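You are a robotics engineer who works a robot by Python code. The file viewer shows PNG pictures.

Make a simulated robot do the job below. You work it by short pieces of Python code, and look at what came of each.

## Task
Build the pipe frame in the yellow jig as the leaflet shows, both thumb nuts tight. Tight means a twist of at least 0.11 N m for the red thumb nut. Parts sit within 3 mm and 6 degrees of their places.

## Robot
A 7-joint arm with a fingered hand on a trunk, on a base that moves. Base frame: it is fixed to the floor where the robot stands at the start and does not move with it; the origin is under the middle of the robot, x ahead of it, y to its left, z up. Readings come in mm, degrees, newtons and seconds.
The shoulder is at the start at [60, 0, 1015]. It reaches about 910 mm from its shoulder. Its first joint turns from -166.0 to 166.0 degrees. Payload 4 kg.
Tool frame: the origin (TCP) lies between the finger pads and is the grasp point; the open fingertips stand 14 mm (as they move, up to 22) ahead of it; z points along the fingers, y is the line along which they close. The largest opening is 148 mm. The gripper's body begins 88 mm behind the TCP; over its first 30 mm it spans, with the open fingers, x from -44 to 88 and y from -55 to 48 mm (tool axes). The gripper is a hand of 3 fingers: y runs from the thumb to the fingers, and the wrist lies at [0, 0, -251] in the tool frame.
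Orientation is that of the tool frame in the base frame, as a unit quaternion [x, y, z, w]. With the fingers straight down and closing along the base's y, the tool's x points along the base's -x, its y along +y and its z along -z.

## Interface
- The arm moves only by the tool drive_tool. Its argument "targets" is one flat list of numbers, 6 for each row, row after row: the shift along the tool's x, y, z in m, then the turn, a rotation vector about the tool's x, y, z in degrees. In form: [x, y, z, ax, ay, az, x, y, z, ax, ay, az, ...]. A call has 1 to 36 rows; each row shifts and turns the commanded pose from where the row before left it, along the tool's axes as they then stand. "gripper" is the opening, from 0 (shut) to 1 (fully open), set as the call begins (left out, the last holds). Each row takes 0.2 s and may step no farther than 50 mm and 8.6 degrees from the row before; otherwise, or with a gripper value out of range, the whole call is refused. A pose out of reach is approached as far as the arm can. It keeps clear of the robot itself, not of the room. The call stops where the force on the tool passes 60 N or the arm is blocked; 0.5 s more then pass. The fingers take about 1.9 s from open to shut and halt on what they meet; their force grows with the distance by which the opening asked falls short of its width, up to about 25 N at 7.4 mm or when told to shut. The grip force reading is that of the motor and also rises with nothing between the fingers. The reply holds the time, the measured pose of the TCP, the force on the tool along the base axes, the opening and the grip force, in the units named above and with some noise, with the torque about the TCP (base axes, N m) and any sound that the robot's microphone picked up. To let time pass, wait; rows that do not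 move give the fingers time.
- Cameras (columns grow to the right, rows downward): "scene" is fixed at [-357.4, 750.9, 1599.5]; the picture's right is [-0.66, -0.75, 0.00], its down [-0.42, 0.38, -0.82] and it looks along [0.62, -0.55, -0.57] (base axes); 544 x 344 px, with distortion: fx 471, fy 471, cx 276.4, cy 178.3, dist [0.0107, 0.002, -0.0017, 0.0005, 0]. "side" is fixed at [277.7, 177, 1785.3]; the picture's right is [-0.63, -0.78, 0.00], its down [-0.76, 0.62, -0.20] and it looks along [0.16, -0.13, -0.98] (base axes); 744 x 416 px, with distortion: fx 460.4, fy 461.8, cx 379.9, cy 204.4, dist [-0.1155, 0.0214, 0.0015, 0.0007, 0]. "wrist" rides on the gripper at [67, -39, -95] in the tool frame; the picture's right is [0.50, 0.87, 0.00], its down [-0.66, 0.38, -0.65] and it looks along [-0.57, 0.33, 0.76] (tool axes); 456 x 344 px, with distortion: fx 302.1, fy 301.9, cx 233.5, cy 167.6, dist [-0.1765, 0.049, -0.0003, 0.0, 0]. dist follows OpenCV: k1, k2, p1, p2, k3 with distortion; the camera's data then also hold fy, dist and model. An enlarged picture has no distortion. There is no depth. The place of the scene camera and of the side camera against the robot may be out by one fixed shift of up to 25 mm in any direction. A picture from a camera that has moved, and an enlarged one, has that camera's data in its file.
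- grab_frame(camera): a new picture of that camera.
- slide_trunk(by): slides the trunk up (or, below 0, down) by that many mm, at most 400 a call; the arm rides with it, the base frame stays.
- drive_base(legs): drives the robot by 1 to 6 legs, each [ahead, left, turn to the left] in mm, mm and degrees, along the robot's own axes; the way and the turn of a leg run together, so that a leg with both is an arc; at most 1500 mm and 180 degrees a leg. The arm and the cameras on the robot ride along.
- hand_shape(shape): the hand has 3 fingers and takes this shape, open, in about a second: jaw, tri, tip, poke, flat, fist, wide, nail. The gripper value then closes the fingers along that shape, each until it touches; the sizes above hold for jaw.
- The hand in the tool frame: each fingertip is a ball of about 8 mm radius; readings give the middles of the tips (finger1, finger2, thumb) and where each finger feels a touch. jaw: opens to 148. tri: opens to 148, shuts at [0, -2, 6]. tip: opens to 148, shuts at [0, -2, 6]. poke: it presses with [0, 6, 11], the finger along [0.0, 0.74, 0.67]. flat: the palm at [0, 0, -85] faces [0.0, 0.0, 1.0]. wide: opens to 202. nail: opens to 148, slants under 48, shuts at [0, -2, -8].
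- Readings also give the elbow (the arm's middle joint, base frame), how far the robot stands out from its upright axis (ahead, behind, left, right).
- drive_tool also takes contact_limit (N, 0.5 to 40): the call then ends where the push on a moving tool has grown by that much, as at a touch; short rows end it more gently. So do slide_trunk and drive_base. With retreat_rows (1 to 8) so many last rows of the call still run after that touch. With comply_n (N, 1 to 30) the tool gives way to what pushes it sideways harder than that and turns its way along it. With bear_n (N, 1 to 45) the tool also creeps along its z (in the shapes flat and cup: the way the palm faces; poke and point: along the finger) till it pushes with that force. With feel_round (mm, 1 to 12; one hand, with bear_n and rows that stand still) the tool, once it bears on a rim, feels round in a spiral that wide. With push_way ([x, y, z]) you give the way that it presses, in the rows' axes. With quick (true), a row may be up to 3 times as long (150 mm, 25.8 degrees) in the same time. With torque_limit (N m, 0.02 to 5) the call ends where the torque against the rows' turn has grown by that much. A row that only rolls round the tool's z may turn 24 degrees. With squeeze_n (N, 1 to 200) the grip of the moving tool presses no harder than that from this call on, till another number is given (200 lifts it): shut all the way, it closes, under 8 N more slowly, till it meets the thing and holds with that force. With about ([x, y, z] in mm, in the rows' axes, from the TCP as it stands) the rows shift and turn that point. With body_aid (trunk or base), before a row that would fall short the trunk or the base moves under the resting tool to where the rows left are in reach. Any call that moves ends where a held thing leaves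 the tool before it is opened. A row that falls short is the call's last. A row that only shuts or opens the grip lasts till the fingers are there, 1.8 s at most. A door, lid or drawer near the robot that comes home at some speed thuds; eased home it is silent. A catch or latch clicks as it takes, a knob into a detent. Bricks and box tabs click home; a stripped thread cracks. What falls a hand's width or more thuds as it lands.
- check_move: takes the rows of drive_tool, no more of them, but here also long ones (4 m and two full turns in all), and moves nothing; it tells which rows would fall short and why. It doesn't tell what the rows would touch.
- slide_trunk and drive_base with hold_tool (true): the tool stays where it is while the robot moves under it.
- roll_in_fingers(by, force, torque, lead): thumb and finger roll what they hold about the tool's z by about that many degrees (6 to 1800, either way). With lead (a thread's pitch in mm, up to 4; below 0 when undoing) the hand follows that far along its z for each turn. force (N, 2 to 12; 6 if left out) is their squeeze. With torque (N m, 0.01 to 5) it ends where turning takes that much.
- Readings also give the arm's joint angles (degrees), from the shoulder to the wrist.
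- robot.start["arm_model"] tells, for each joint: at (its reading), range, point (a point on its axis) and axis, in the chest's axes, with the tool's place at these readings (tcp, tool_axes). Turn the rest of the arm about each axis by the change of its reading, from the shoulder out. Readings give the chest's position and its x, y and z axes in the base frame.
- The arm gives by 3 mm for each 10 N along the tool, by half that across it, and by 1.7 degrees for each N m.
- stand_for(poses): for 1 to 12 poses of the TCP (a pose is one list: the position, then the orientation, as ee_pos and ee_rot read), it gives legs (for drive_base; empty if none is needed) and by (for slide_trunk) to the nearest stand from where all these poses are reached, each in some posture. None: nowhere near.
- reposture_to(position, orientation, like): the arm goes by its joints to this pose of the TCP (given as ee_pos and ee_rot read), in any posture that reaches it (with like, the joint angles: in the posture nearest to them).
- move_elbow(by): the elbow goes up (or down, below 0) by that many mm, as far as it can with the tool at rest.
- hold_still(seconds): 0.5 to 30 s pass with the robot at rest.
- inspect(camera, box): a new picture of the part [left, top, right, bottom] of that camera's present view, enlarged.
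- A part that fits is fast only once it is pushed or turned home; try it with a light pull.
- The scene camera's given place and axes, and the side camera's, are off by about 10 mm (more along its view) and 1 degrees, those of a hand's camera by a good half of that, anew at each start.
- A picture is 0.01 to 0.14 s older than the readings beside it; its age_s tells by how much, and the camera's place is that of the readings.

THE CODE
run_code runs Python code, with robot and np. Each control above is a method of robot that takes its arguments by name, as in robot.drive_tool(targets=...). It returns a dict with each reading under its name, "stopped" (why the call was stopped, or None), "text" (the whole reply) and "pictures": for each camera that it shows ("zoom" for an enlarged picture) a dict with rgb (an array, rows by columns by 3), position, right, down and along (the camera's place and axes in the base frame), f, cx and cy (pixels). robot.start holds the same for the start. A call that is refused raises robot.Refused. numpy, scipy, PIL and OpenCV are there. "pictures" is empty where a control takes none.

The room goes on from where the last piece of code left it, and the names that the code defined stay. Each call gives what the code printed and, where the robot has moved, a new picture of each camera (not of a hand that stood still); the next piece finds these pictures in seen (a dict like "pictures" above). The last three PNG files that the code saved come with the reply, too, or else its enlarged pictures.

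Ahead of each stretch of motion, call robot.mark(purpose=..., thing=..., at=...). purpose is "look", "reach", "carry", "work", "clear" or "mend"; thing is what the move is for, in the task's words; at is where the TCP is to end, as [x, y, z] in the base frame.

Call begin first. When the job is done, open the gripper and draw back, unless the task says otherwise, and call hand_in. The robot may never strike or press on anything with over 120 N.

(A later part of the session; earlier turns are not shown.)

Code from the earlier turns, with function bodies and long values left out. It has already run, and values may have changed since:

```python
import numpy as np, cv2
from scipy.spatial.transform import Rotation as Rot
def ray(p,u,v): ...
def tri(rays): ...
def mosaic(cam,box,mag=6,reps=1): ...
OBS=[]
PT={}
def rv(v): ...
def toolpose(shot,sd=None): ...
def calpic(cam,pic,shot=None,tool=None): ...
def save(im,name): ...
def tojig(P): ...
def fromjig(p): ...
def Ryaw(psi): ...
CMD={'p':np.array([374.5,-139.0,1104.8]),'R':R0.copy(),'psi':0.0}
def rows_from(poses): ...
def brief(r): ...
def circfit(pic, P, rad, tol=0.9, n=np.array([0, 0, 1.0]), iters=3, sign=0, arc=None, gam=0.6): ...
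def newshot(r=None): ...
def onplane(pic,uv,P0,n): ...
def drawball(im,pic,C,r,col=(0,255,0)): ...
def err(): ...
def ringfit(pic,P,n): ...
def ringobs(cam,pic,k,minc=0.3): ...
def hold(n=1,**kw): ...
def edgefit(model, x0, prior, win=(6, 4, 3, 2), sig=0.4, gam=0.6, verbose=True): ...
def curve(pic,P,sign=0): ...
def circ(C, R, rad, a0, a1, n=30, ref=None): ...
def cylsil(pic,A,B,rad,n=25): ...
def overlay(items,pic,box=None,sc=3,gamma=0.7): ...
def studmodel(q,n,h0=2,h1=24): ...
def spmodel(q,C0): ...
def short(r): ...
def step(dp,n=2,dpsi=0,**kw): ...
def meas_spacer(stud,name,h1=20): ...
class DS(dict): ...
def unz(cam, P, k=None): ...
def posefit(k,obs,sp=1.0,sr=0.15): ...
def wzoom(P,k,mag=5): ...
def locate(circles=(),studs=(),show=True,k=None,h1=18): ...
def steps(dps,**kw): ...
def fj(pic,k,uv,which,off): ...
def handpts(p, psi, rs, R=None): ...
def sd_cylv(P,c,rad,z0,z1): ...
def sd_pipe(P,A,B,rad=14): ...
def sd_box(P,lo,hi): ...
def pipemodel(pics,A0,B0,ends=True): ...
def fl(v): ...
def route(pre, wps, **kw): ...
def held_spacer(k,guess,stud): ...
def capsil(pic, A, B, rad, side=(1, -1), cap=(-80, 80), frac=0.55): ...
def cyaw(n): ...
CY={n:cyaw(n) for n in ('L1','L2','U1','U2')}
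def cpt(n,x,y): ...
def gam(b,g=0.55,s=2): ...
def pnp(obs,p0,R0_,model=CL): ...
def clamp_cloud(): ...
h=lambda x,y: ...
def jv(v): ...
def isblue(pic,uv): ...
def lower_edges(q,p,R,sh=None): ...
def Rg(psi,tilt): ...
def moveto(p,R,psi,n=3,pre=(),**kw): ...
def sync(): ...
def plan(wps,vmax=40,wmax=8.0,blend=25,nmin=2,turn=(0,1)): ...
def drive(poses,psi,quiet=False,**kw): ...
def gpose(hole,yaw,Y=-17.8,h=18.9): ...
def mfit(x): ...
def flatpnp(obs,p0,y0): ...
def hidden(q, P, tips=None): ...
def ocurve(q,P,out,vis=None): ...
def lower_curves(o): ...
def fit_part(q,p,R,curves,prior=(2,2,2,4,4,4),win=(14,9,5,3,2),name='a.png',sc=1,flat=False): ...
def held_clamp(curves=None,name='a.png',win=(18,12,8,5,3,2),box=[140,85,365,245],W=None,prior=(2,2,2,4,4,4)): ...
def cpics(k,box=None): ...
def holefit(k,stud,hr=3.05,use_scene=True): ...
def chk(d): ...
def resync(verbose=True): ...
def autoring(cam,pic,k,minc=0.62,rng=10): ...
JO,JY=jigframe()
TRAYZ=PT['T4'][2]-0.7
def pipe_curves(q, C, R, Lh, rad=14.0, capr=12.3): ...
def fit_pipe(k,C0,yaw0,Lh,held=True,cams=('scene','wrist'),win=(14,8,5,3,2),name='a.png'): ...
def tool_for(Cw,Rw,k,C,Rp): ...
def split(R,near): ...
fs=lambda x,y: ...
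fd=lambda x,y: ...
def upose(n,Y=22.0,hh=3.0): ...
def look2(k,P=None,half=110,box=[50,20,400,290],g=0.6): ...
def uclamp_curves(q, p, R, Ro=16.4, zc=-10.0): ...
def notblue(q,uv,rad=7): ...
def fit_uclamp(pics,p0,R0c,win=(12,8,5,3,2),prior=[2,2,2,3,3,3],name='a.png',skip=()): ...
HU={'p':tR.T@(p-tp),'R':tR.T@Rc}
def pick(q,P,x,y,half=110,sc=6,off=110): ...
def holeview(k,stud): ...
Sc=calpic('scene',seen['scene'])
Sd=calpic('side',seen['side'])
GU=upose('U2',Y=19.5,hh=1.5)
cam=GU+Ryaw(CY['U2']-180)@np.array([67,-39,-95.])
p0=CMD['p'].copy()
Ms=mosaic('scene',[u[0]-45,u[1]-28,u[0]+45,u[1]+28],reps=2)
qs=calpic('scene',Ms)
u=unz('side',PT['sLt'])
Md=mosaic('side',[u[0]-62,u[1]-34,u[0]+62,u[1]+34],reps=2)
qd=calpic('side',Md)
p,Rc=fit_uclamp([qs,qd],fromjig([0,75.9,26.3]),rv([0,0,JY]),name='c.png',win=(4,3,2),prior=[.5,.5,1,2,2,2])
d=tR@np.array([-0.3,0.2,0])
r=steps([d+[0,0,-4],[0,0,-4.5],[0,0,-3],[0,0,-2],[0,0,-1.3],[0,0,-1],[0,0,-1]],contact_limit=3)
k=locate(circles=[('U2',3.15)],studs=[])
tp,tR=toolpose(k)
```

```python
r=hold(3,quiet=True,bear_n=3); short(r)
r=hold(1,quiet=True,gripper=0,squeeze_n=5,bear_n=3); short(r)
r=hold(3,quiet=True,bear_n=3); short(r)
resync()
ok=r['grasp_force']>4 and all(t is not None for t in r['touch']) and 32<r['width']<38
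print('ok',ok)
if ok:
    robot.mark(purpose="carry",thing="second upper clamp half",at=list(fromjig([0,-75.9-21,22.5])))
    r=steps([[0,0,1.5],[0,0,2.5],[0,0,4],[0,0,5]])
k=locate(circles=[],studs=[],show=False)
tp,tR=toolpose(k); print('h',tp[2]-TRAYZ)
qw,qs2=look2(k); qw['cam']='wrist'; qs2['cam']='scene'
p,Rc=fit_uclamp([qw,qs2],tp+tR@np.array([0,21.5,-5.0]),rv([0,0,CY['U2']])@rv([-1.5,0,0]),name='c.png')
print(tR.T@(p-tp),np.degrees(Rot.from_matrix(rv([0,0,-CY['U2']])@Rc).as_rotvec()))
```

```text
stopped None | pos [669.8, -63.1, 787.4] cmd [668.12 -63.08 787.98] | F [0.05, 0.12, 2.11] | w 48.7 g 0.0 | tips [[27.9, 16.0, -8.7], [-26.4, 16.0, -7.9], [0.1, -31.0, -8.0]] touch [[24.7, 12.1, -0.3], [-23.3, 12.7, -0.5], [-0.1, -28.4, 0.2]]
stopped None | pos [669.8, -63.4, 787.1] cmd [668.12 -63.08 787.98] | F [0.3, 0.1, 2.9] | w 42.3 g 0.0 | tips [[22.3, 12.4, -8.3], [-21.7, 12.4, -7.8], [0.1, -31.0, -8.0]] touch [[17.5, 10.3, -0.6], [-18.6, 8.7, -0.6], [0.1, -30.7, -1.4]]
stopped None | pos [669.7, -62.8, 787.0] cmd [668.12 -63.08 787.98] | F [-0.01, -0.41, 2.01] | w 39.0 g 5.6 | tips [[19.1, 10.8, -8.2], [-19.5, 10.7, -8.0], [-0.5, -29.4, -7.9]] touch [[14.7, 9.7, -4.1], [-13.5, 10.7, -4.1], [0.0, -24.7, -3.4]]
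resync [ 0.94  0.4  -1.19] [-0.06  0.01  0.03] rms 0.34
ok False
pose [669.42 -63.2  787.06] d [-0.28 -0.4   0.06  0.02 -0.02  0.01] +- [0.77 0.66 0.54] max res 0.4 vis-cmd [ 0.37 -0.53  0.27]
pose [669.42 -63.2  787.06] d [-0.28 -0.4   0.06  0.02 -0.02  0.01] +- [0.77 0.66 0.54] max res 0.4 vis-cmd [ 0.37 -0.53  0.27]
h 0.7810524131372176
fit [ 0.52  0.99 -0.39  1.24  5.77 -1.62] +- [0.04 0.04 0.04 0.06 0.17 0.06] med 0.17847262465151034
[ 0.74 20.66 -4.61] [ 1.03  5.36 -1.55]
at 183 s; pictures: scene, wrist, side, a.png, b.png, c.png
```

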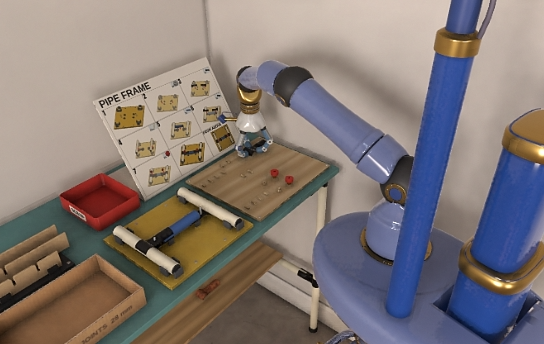

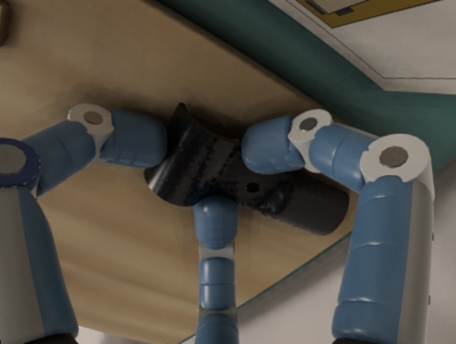

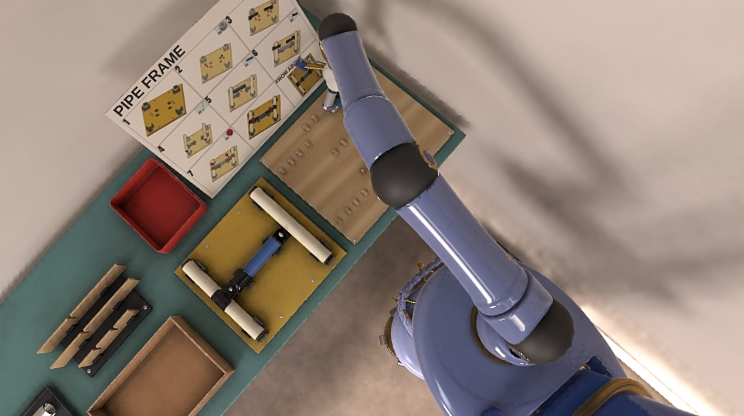

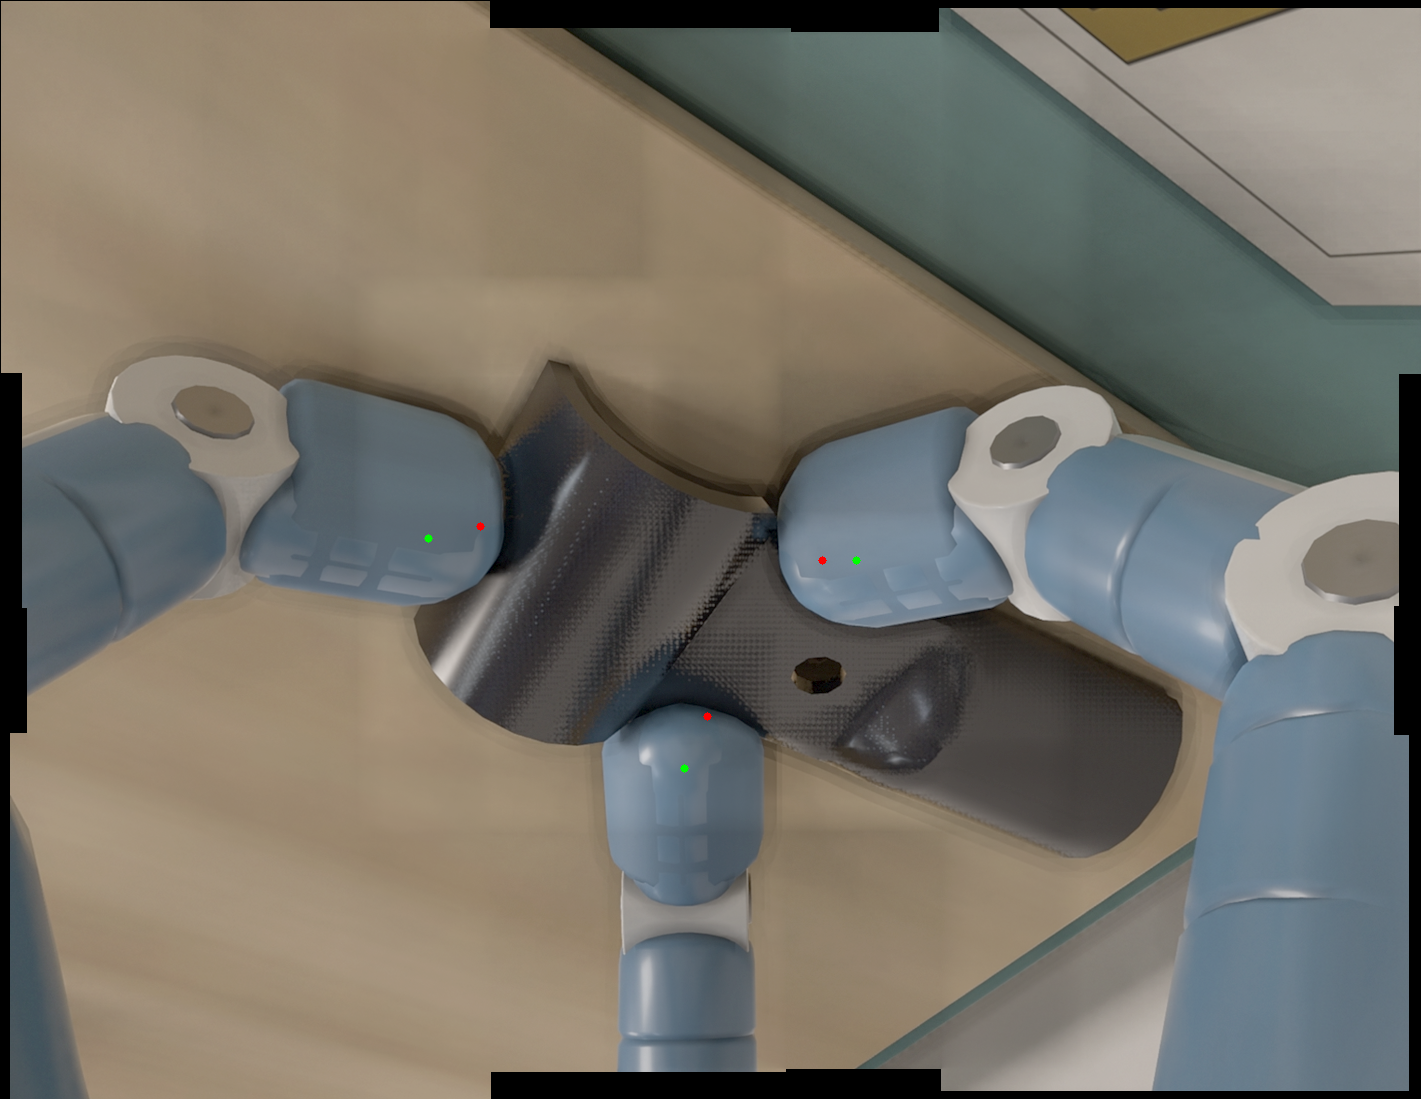

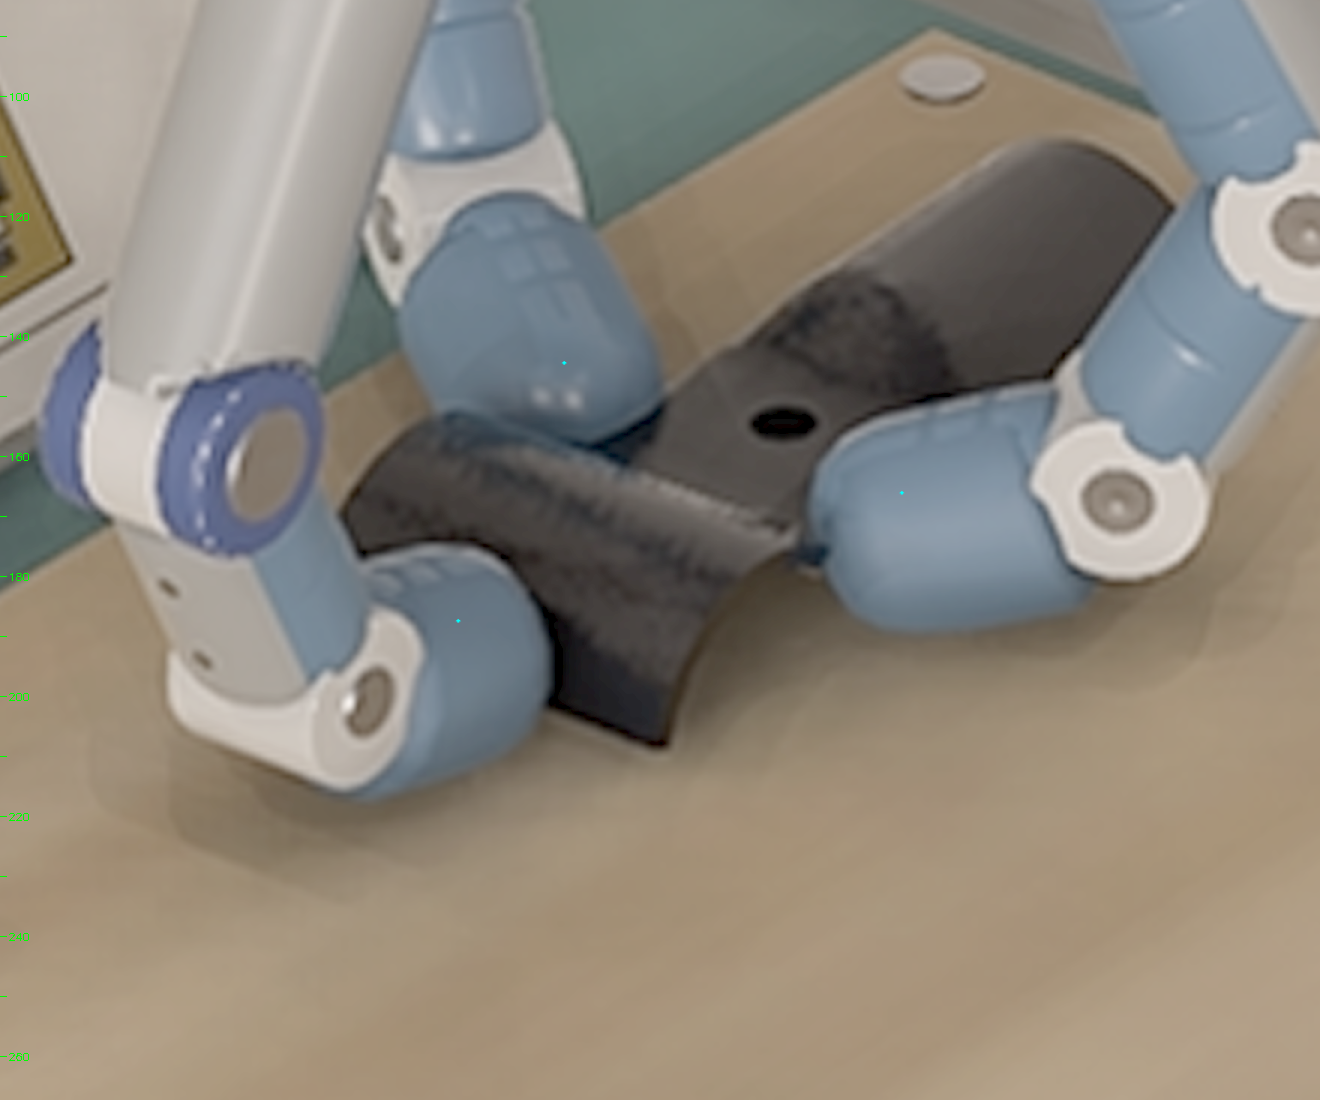

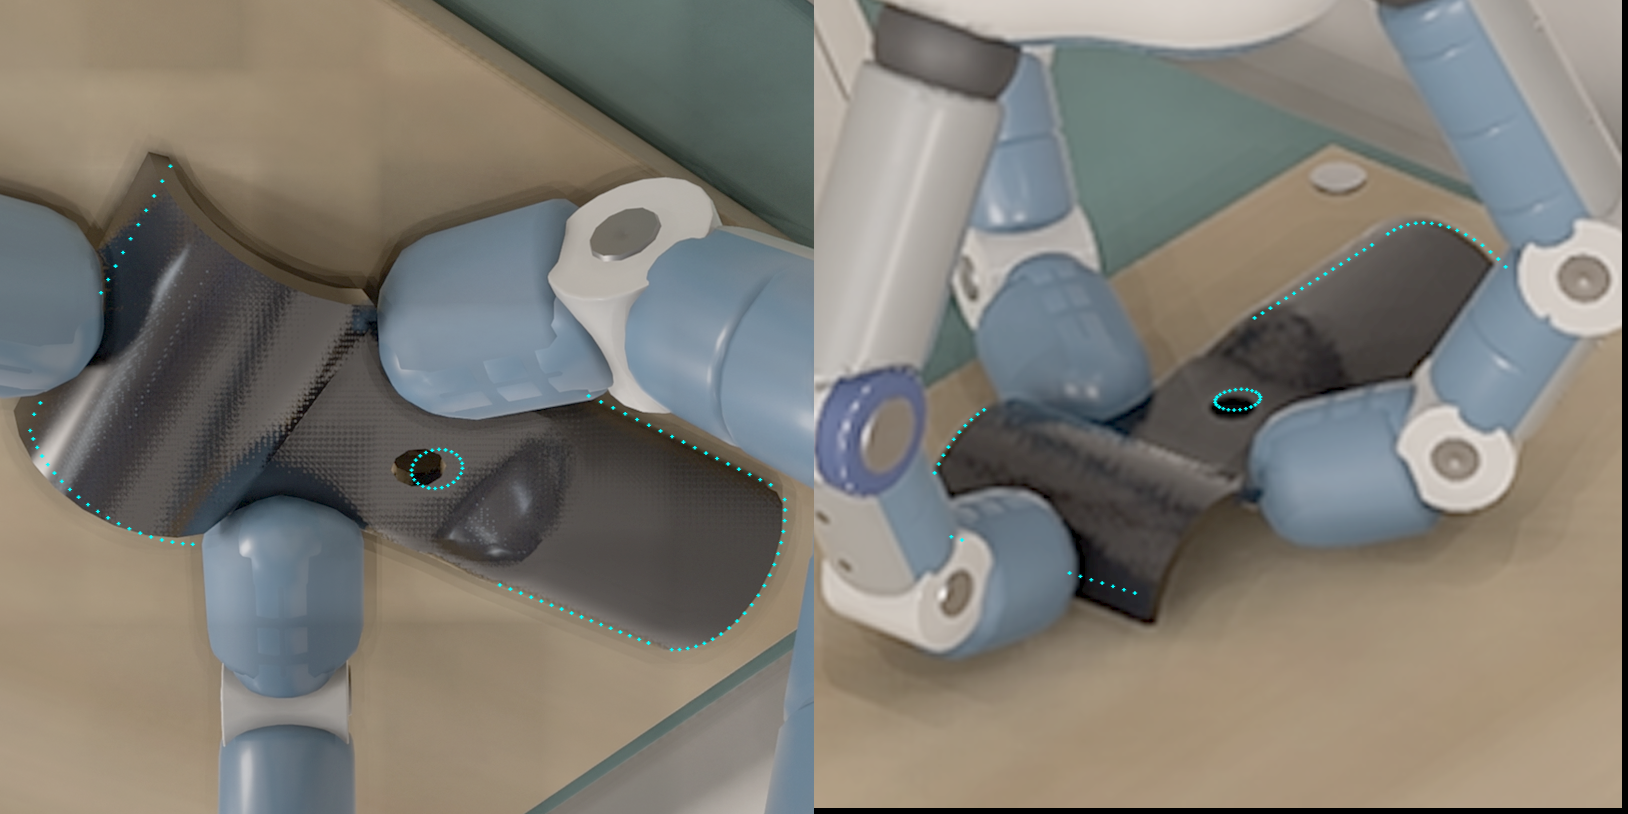

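```python
robot.mark(purpose="carry",thing="second upper clamp half",at=list(fromjig([0,-75.9-19,22.5])))
r=steps([[0,0,1.2],[0,0,2],[0,0,3],[0,0,4]])
k=locate(circles=[],studs=[],show=False)
tp,tR=toolpose(k); print('h',tp[2]-TRAYZ)
qw,qs2=look2(k); qw['cam']='wrist'; qs2['cam']='scene'
p,Rc=fit_uclamp([qw,qs2],tp+tR@np.array([0,18.9,-4.6]),rv([0,0,CY['U2']]),name='c.png')
print(tR.T@(p-tp),np.degrees(Rot.from_matrix(rv([0,0,-CY['U2']])@Rc).as_rotvec()))
```

```text
stopped None | pos [669.9, -64.3, 794.8] cmd [669.06 -62.68 796.99] | F [-0.5, -0.1, -0.7] | w 39.0 g 4.7 | tips [[19.1, 10.8, -8.2], [-19.5, 10.7, -8.0], [-0.5, -29.4, -7.9]] touch [[14.0, 11.7, -4.1], [-13.3, 10.8, -3.8], [0.8, -23.6, -5.1]]
pose [670.28 -64.13 795.19] d [ 0.38  0.17  0.39 -0.01  0.03 -0.  ] +- [0.78 0.66 0.54] max res 0.4 vis-cmd [ 1.23 -1.45 -1.8 ]
pose [670.28 -64.13 795.19] d [ 0.38  0.17  0.39 -0.01  0.03 -0.  ] +- [0.78 0.66 0.54] max res 0.4 vis-cmd [ 1.23 -1.45 -1.8 ]
h 8.91977766014304
fit [ 0.48  0.69  0.68 -1.22  0.96  0.38] +- [0.03 0.02 0.04 0.06 0.1  0.05] med 0.38195676951435087
[ 0.62 18.34 -5.29] [-0.97  1.21  0.38]
at 184 s; pictures: scene, wrist, side, a.png, b.png, c.png
```

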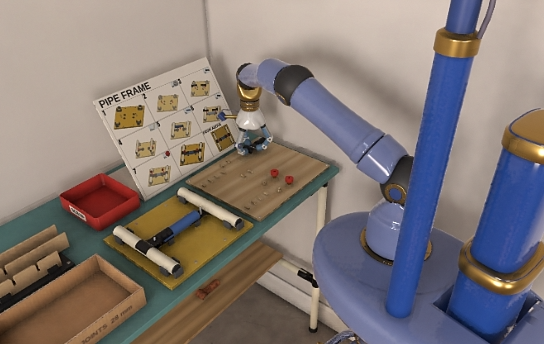

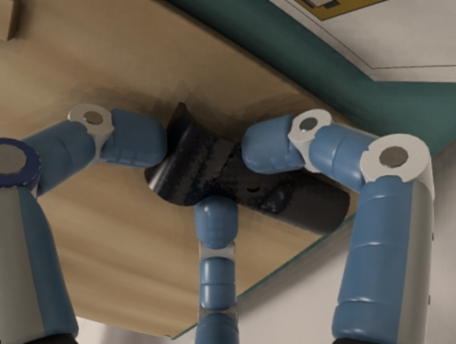

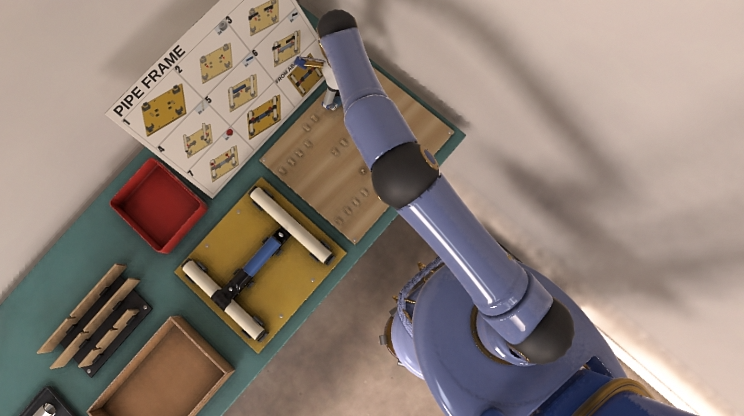

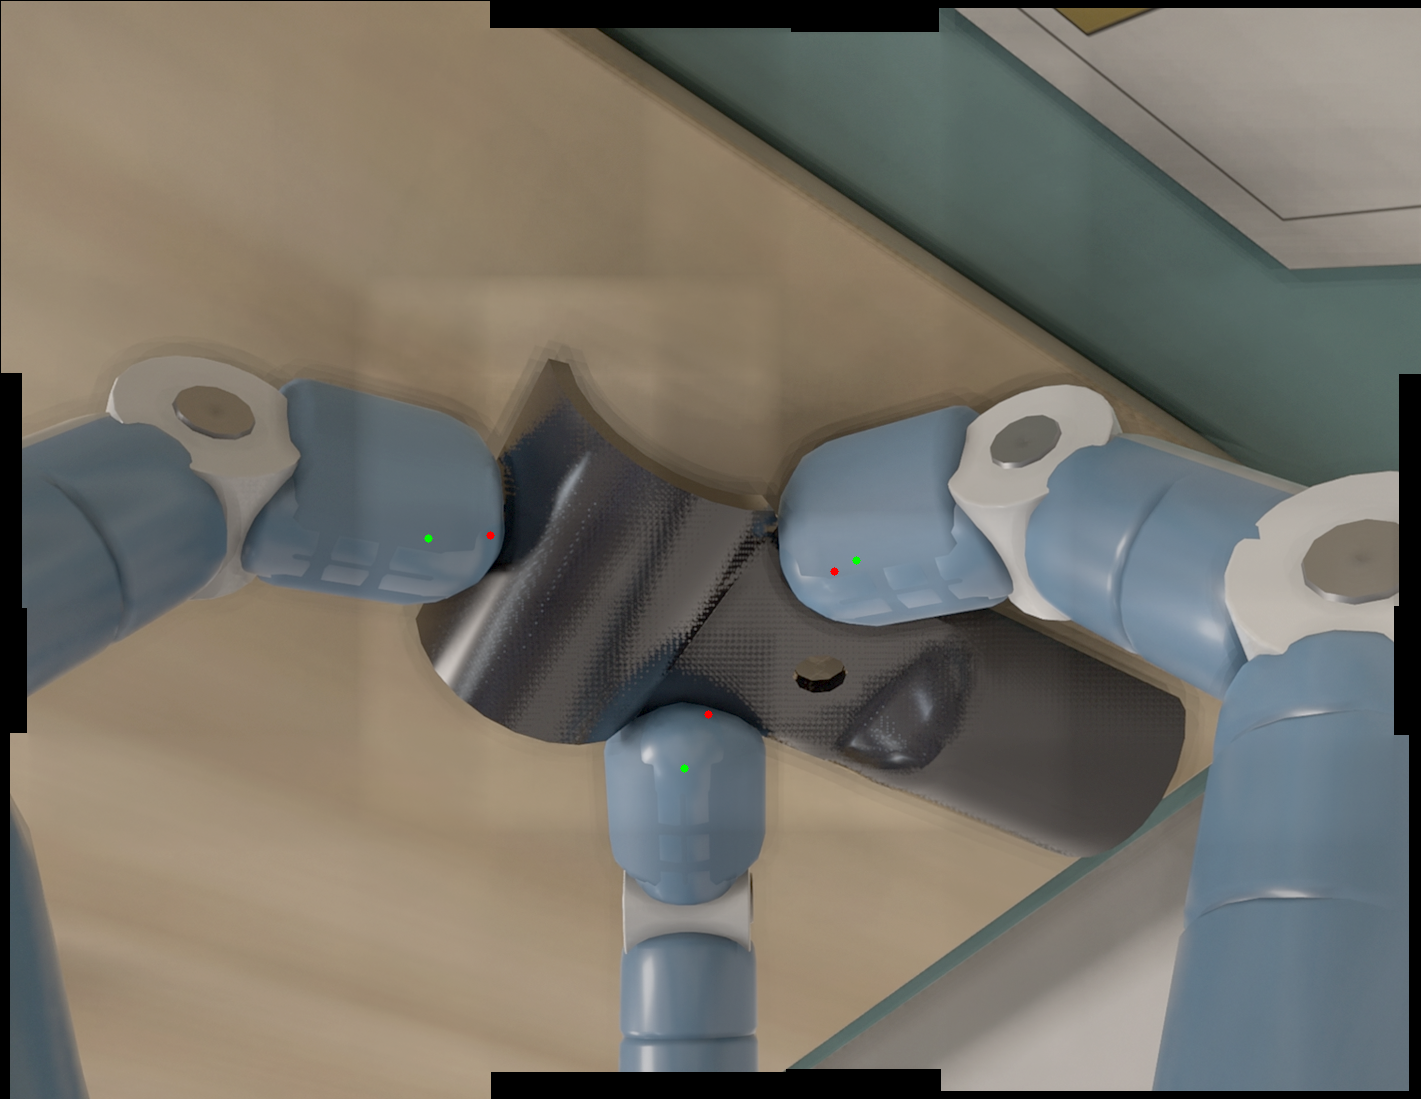

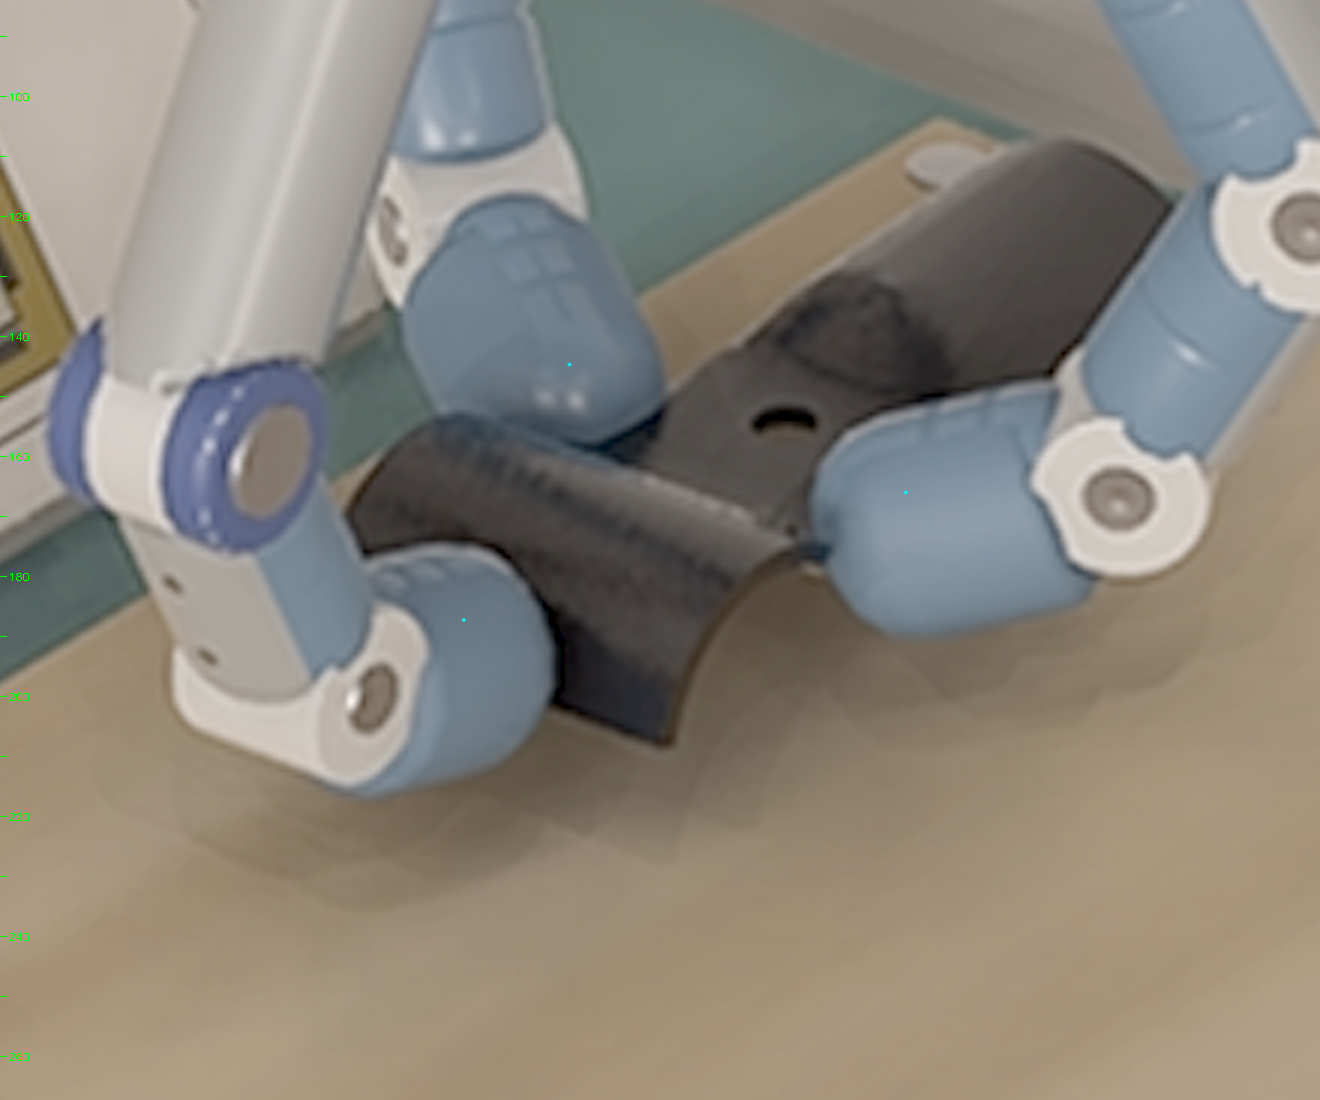

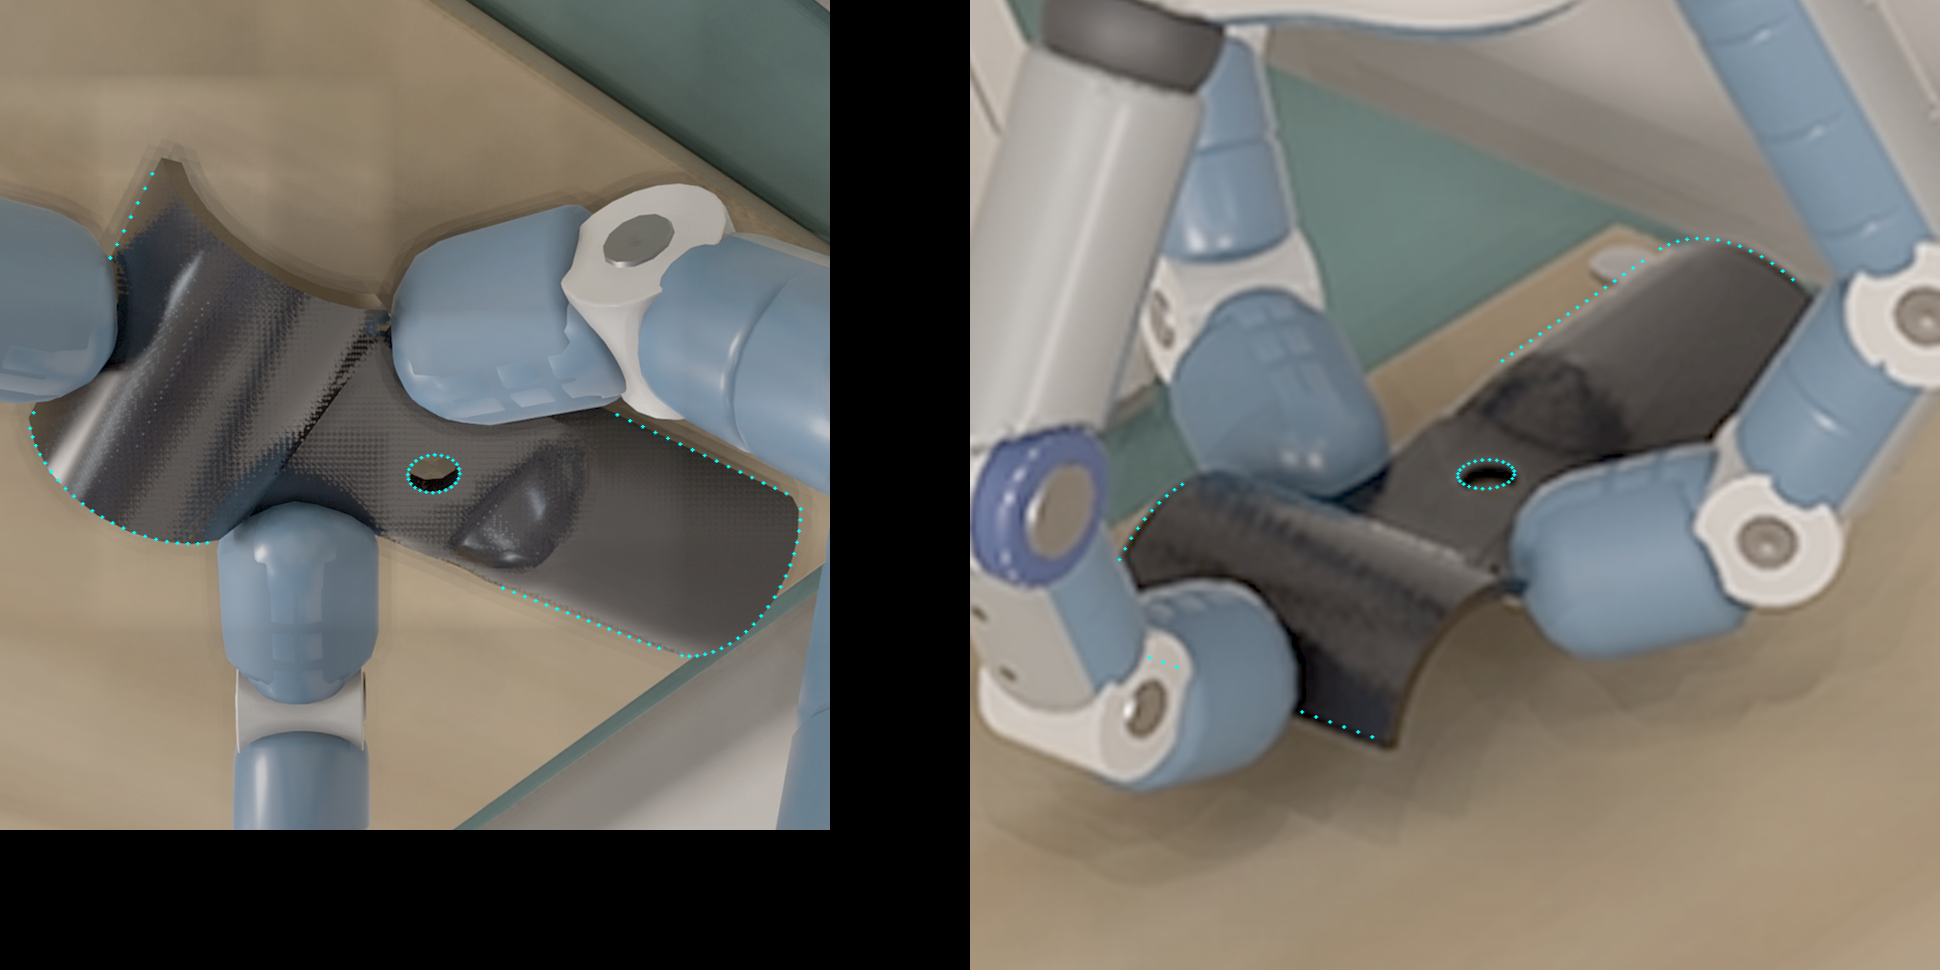

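```python
HU['p']=np.array([-0.3,18.8,-4.4]); HU['R']=tR.T@rv([0,0,CY['U2']])@rv([-0.4,0.2,0.0])
Rw=rv([0,0,JY+180])@HU['R'].T; psi,tl=split(Rw,10); Hw=PT['sRt']+[0,0,9]; T=Hw-Rw@HU['p']; print(T,psi,tl)
p0=CMD['p'].copy()
r=route([[0,0,6]],[np.r_[p0[:2],848],np.r_[T[:2],848],(T,psi,tl)],vmax=28,blend=24,wmax=8.0,turn=(0.05,0.93))
k=locate(circles=[(n,3.95) for n in ('J1','J2')],studs=['sLt'])
tp,tR=toolpose(k)
qw,qs2=look2(k,P=PT['sRt']); qw['cam']='wrist'; qs2['cam']='scene'
qz,qs=holeview(k,'sRt')
save(gam(qw['rgb'],0.6,1),'c.png')
```

```text
[498.7  231.35 825.26] 9.982419005591373 [ 0.17  0.15 -0.  ]
27 rows
stopped None | pos [499.7, 230.8, 826.0] cmd [498.7  231.35 825.26] | F [-0.1, -0.6, -0.1] | w 39.1 g 5.2 | tips [[19.7, 10.8, -8.2], [-19.3, 11.4, -7.7], [-0.5, -29.4, -7.9]] touch [[14.2, 10.9, -4.5], [-14.0, 10.8, -3.5], [-0.7, -24.0, -3.7]]
joints [-26.5, 36.7, 1.8, 94.6, -1.6, 49.0, -70.6]
pose [499.61 231.44 825.34] d [-0.09  0.64 -0.66 -0.04 -0.01 -0.  ] +- [0.79 0.59 0.62] max res 0.7 vis-cmd [0.9  0.09 0.08]
pose [500.24 231.14 825.34] d [ 0.54  0.34 -0.66 -0.15 -0.22  0.15] +- [0.3  0.18 0.33] max res 1.4 vis-cmd [ 1.54 -0.21  0.08]
predicted hole jig [  1.49 -76.41  40.98] wrist px [225.85 173.41] scene px [273.41 177.33]
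at 190 s; pictures: scene, wrist, side, b.png, a.png, c.png
```

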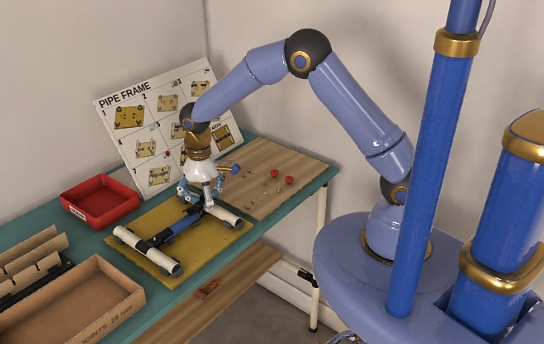

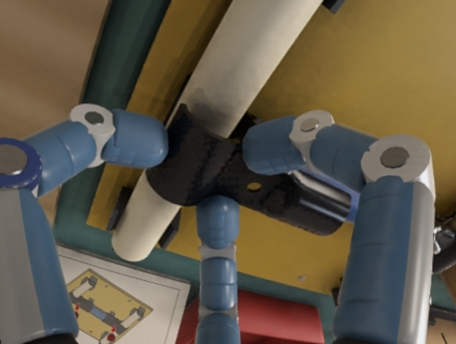

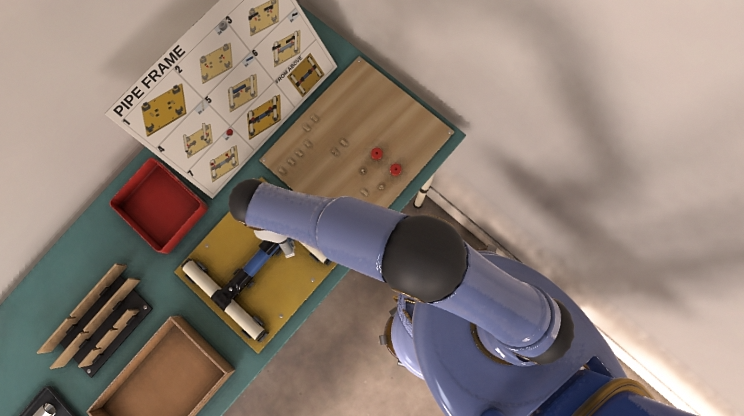

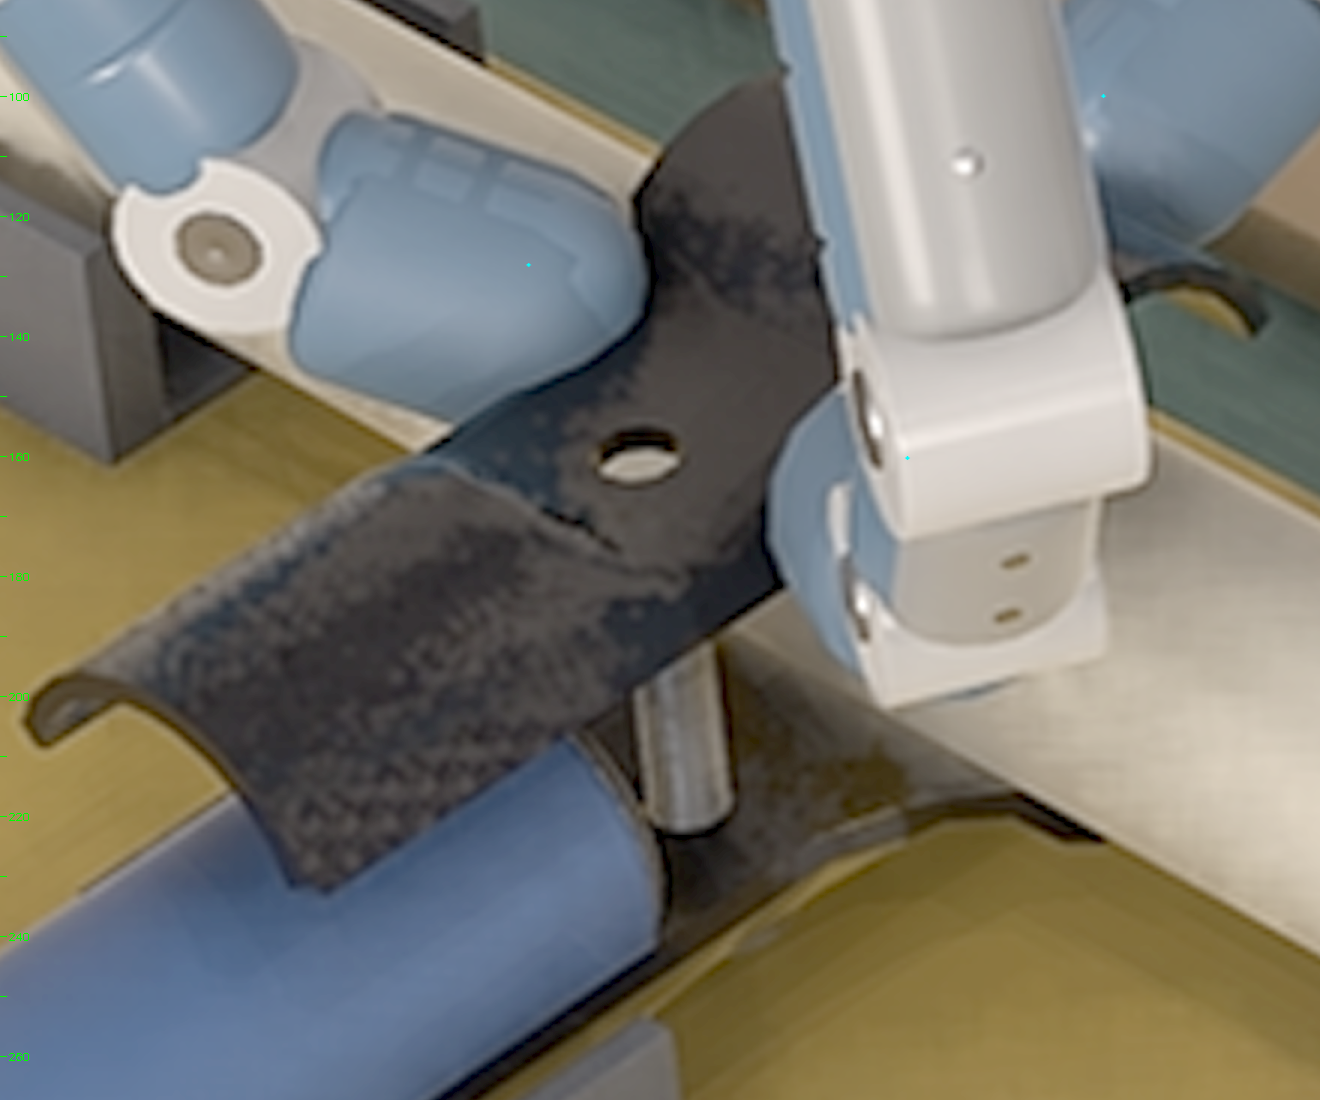

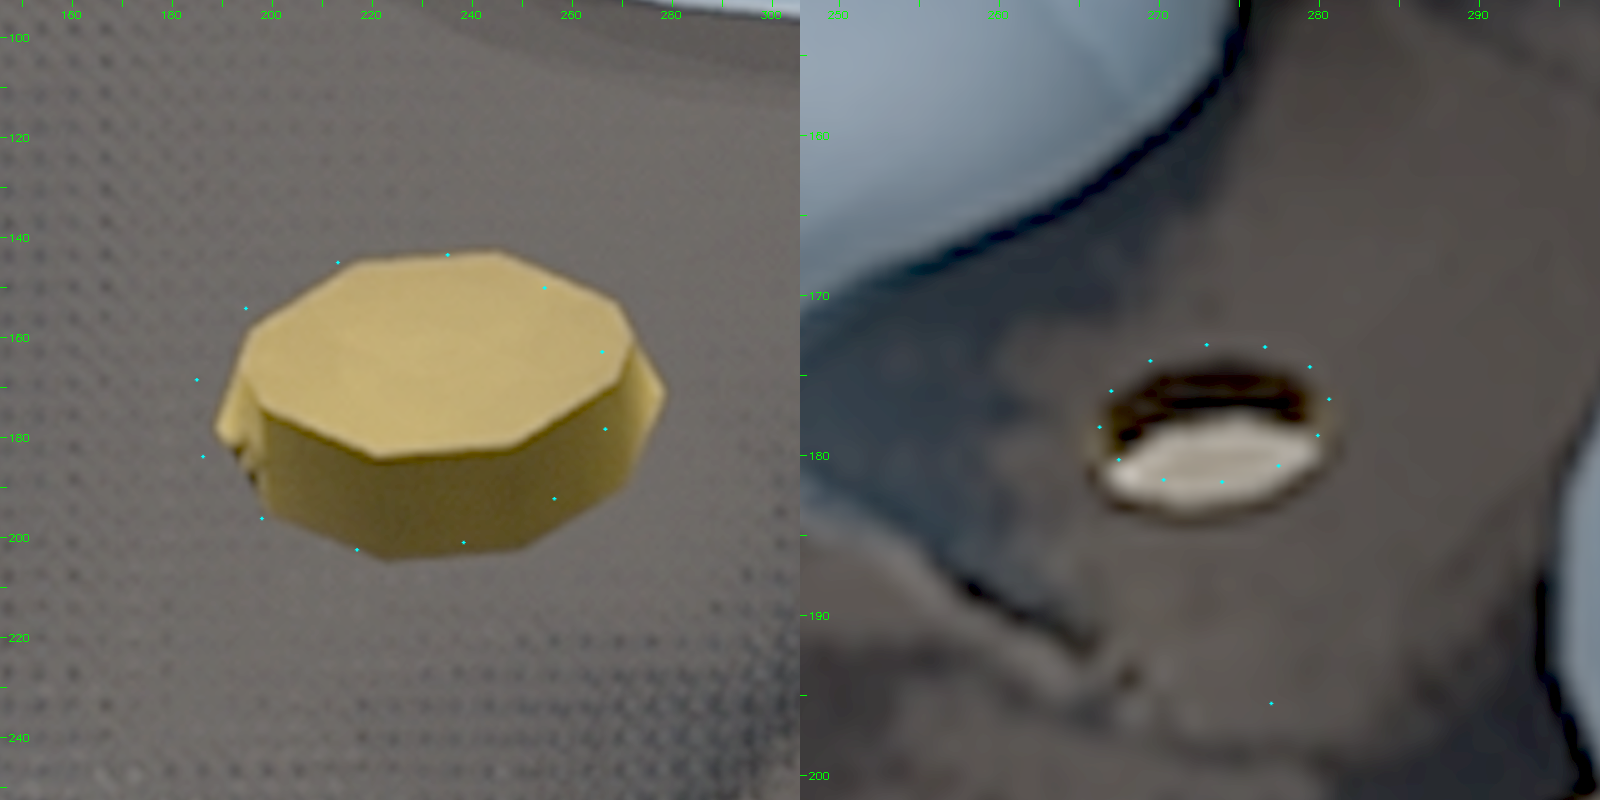

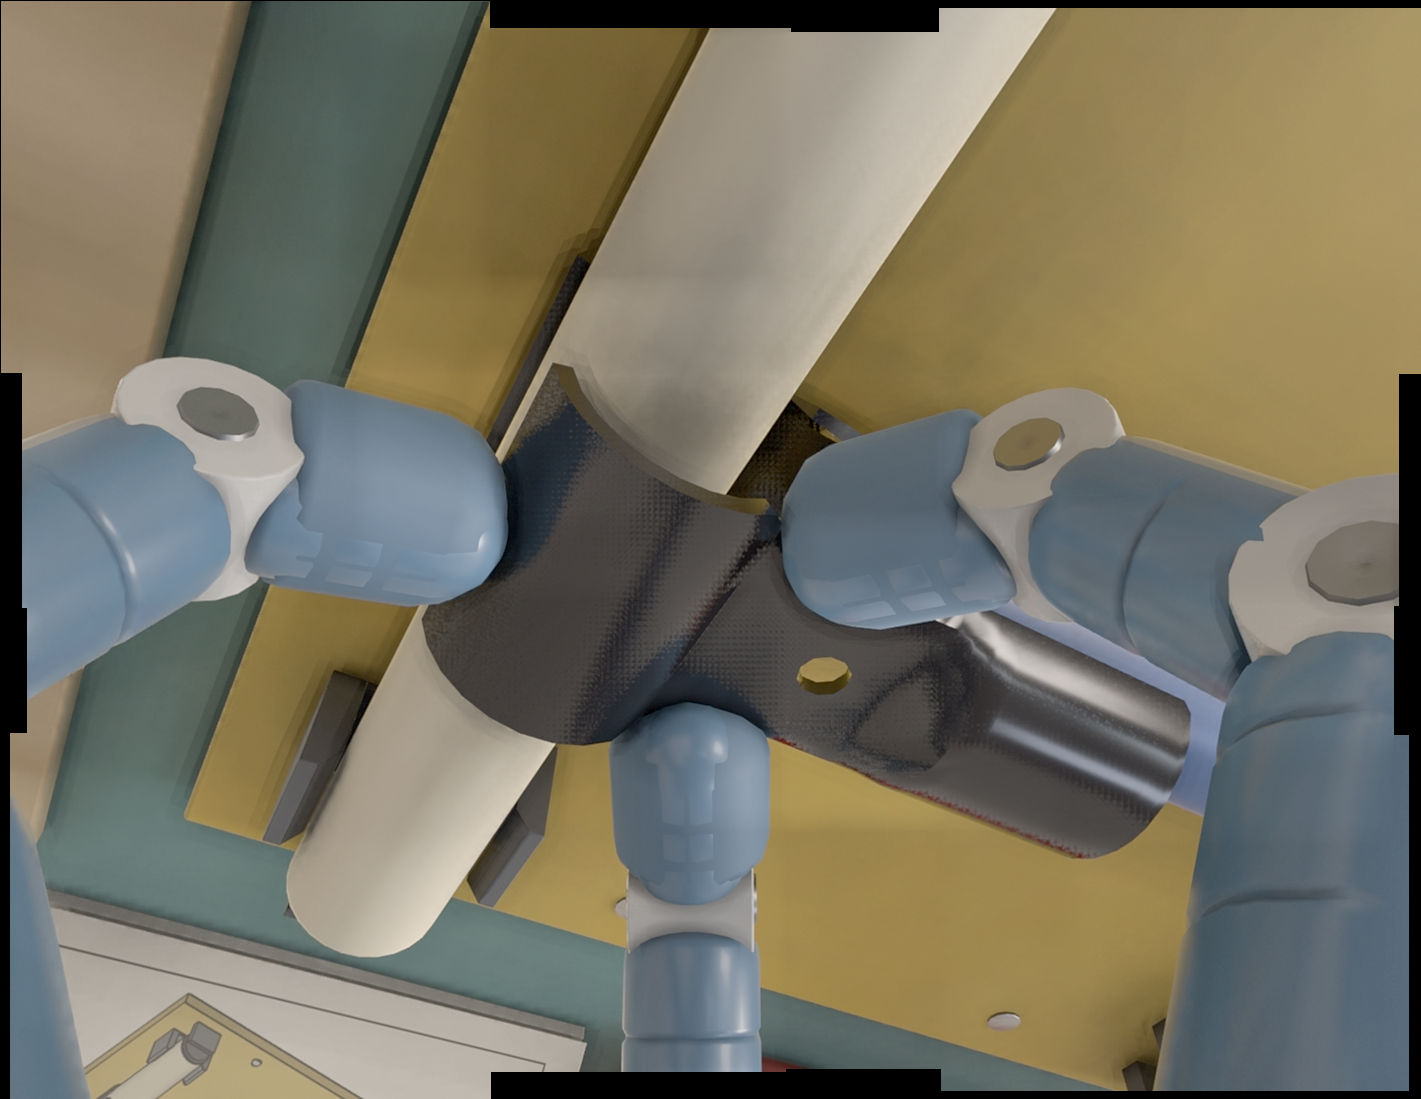

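```python
print([(o[0],o[2]) for o in OBS if o[1]==k])
OBS[:]=[o for o in OBS if not(o[1]==k and o[2] in('sLt','J1'))]
posefit(k,[o for o in OBS if o[1]==k and o[2] in PT]); tp,tR=toolpose(k); qz=calpic('wrist',qz,k); qw=calpic('wrist',qw,k)
Hh,e=tri([ray(qz,233.7,174),ray(qs,273.5,178.8)]); print('hole',tojig(Hh),e,'in tool',tR.T@(Hh-tp))
P2_,e=tri([ray(qs2,*pick(qs2,PT['sRt'],325,893)),ray(qw,1188,705)]); print('sleeve near corner',tojig(P2_),e)
P3_,e=tri([ray(qs2,*pick(qs2,PT['sRt'],1266,322)),ray(qw,553,364)]); print('lip near corner',tojig(P3_),e)
```

```text
[('scene', '@r2'), ('wrist', 'J2'), ('wrist', 'sLt')]
pose [499.84 231.41 825.29] d [ 0.14  0.61 -0.71 -0.02 -0.06 -0.04] +- [0.47 0.21 0.41] max res 0.7 vis-cmd [1.14 0.06 0.03]
hole [  0.76 -75.66  41.09] [0.11639853850507424, 0.11639853850522827] in tool [ 0.17 19.22 -4.5 ]
sleeve near corner [-14.8  -29.54  37.53] [0.10432453912010045, 0.10432453912010027]
lip near corner [ -18.91 -120.07   35.98] [0.008638491003081391, 0.008638491003004138]
at 190 s; pictures: none, as the robot has not moved
```

```python
HU['p']=tR.T@(Hh-tp)
r=steps([jv([-0.5,-0.2,-1.9]),jv([-0.2,0,-1.9]),[0,0,-1.5],[0,0,-0.9]],contact_limit=2.5)
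k=locate(circles=[('J2',3.95)],studs=[],show=False)
qz,qs=holeview(k,'sRt')
```

```text
stopped None | pos [497.4, 229.9, 818.7] cmd [498.05 231.04 819.06] | F [-0.2, 0.5, -0.6] | w 39.1 g 5.2 | tips [[19.7, 10.8, -8.2], [-19.3, 11.4, -7.7], [-0.5, -29.4, -7.9]] touch [[13.2, 10.9, -3.3], [-13.5, 11.0, -3.5], [-0.9, -24.7, -3.6]]
pose [497.75 230.53 818.69] d [ 0.35  0.63 -0.01 -0.04  0.02 -0.01] +- [0.79 0.58 0.61] max res 0.6 vis-cmd [-0.3  -0.51 -0.37]
pose [498.03 230.32 818.5 ] d [ 0.63  0.42 -0.2  -0.05  0.01 -0.04] +- [0.48 0.22 0.4 ] max res 0.6 vis-cmd [-0.01 -0.71 -0.56]
predicted hole jig [ -1.33 -76.42  34.29] wrist px [228.41 172.48] scene px [275.15 178.54]
at 191 s; pictures: scene, wrist, side, a.png
```

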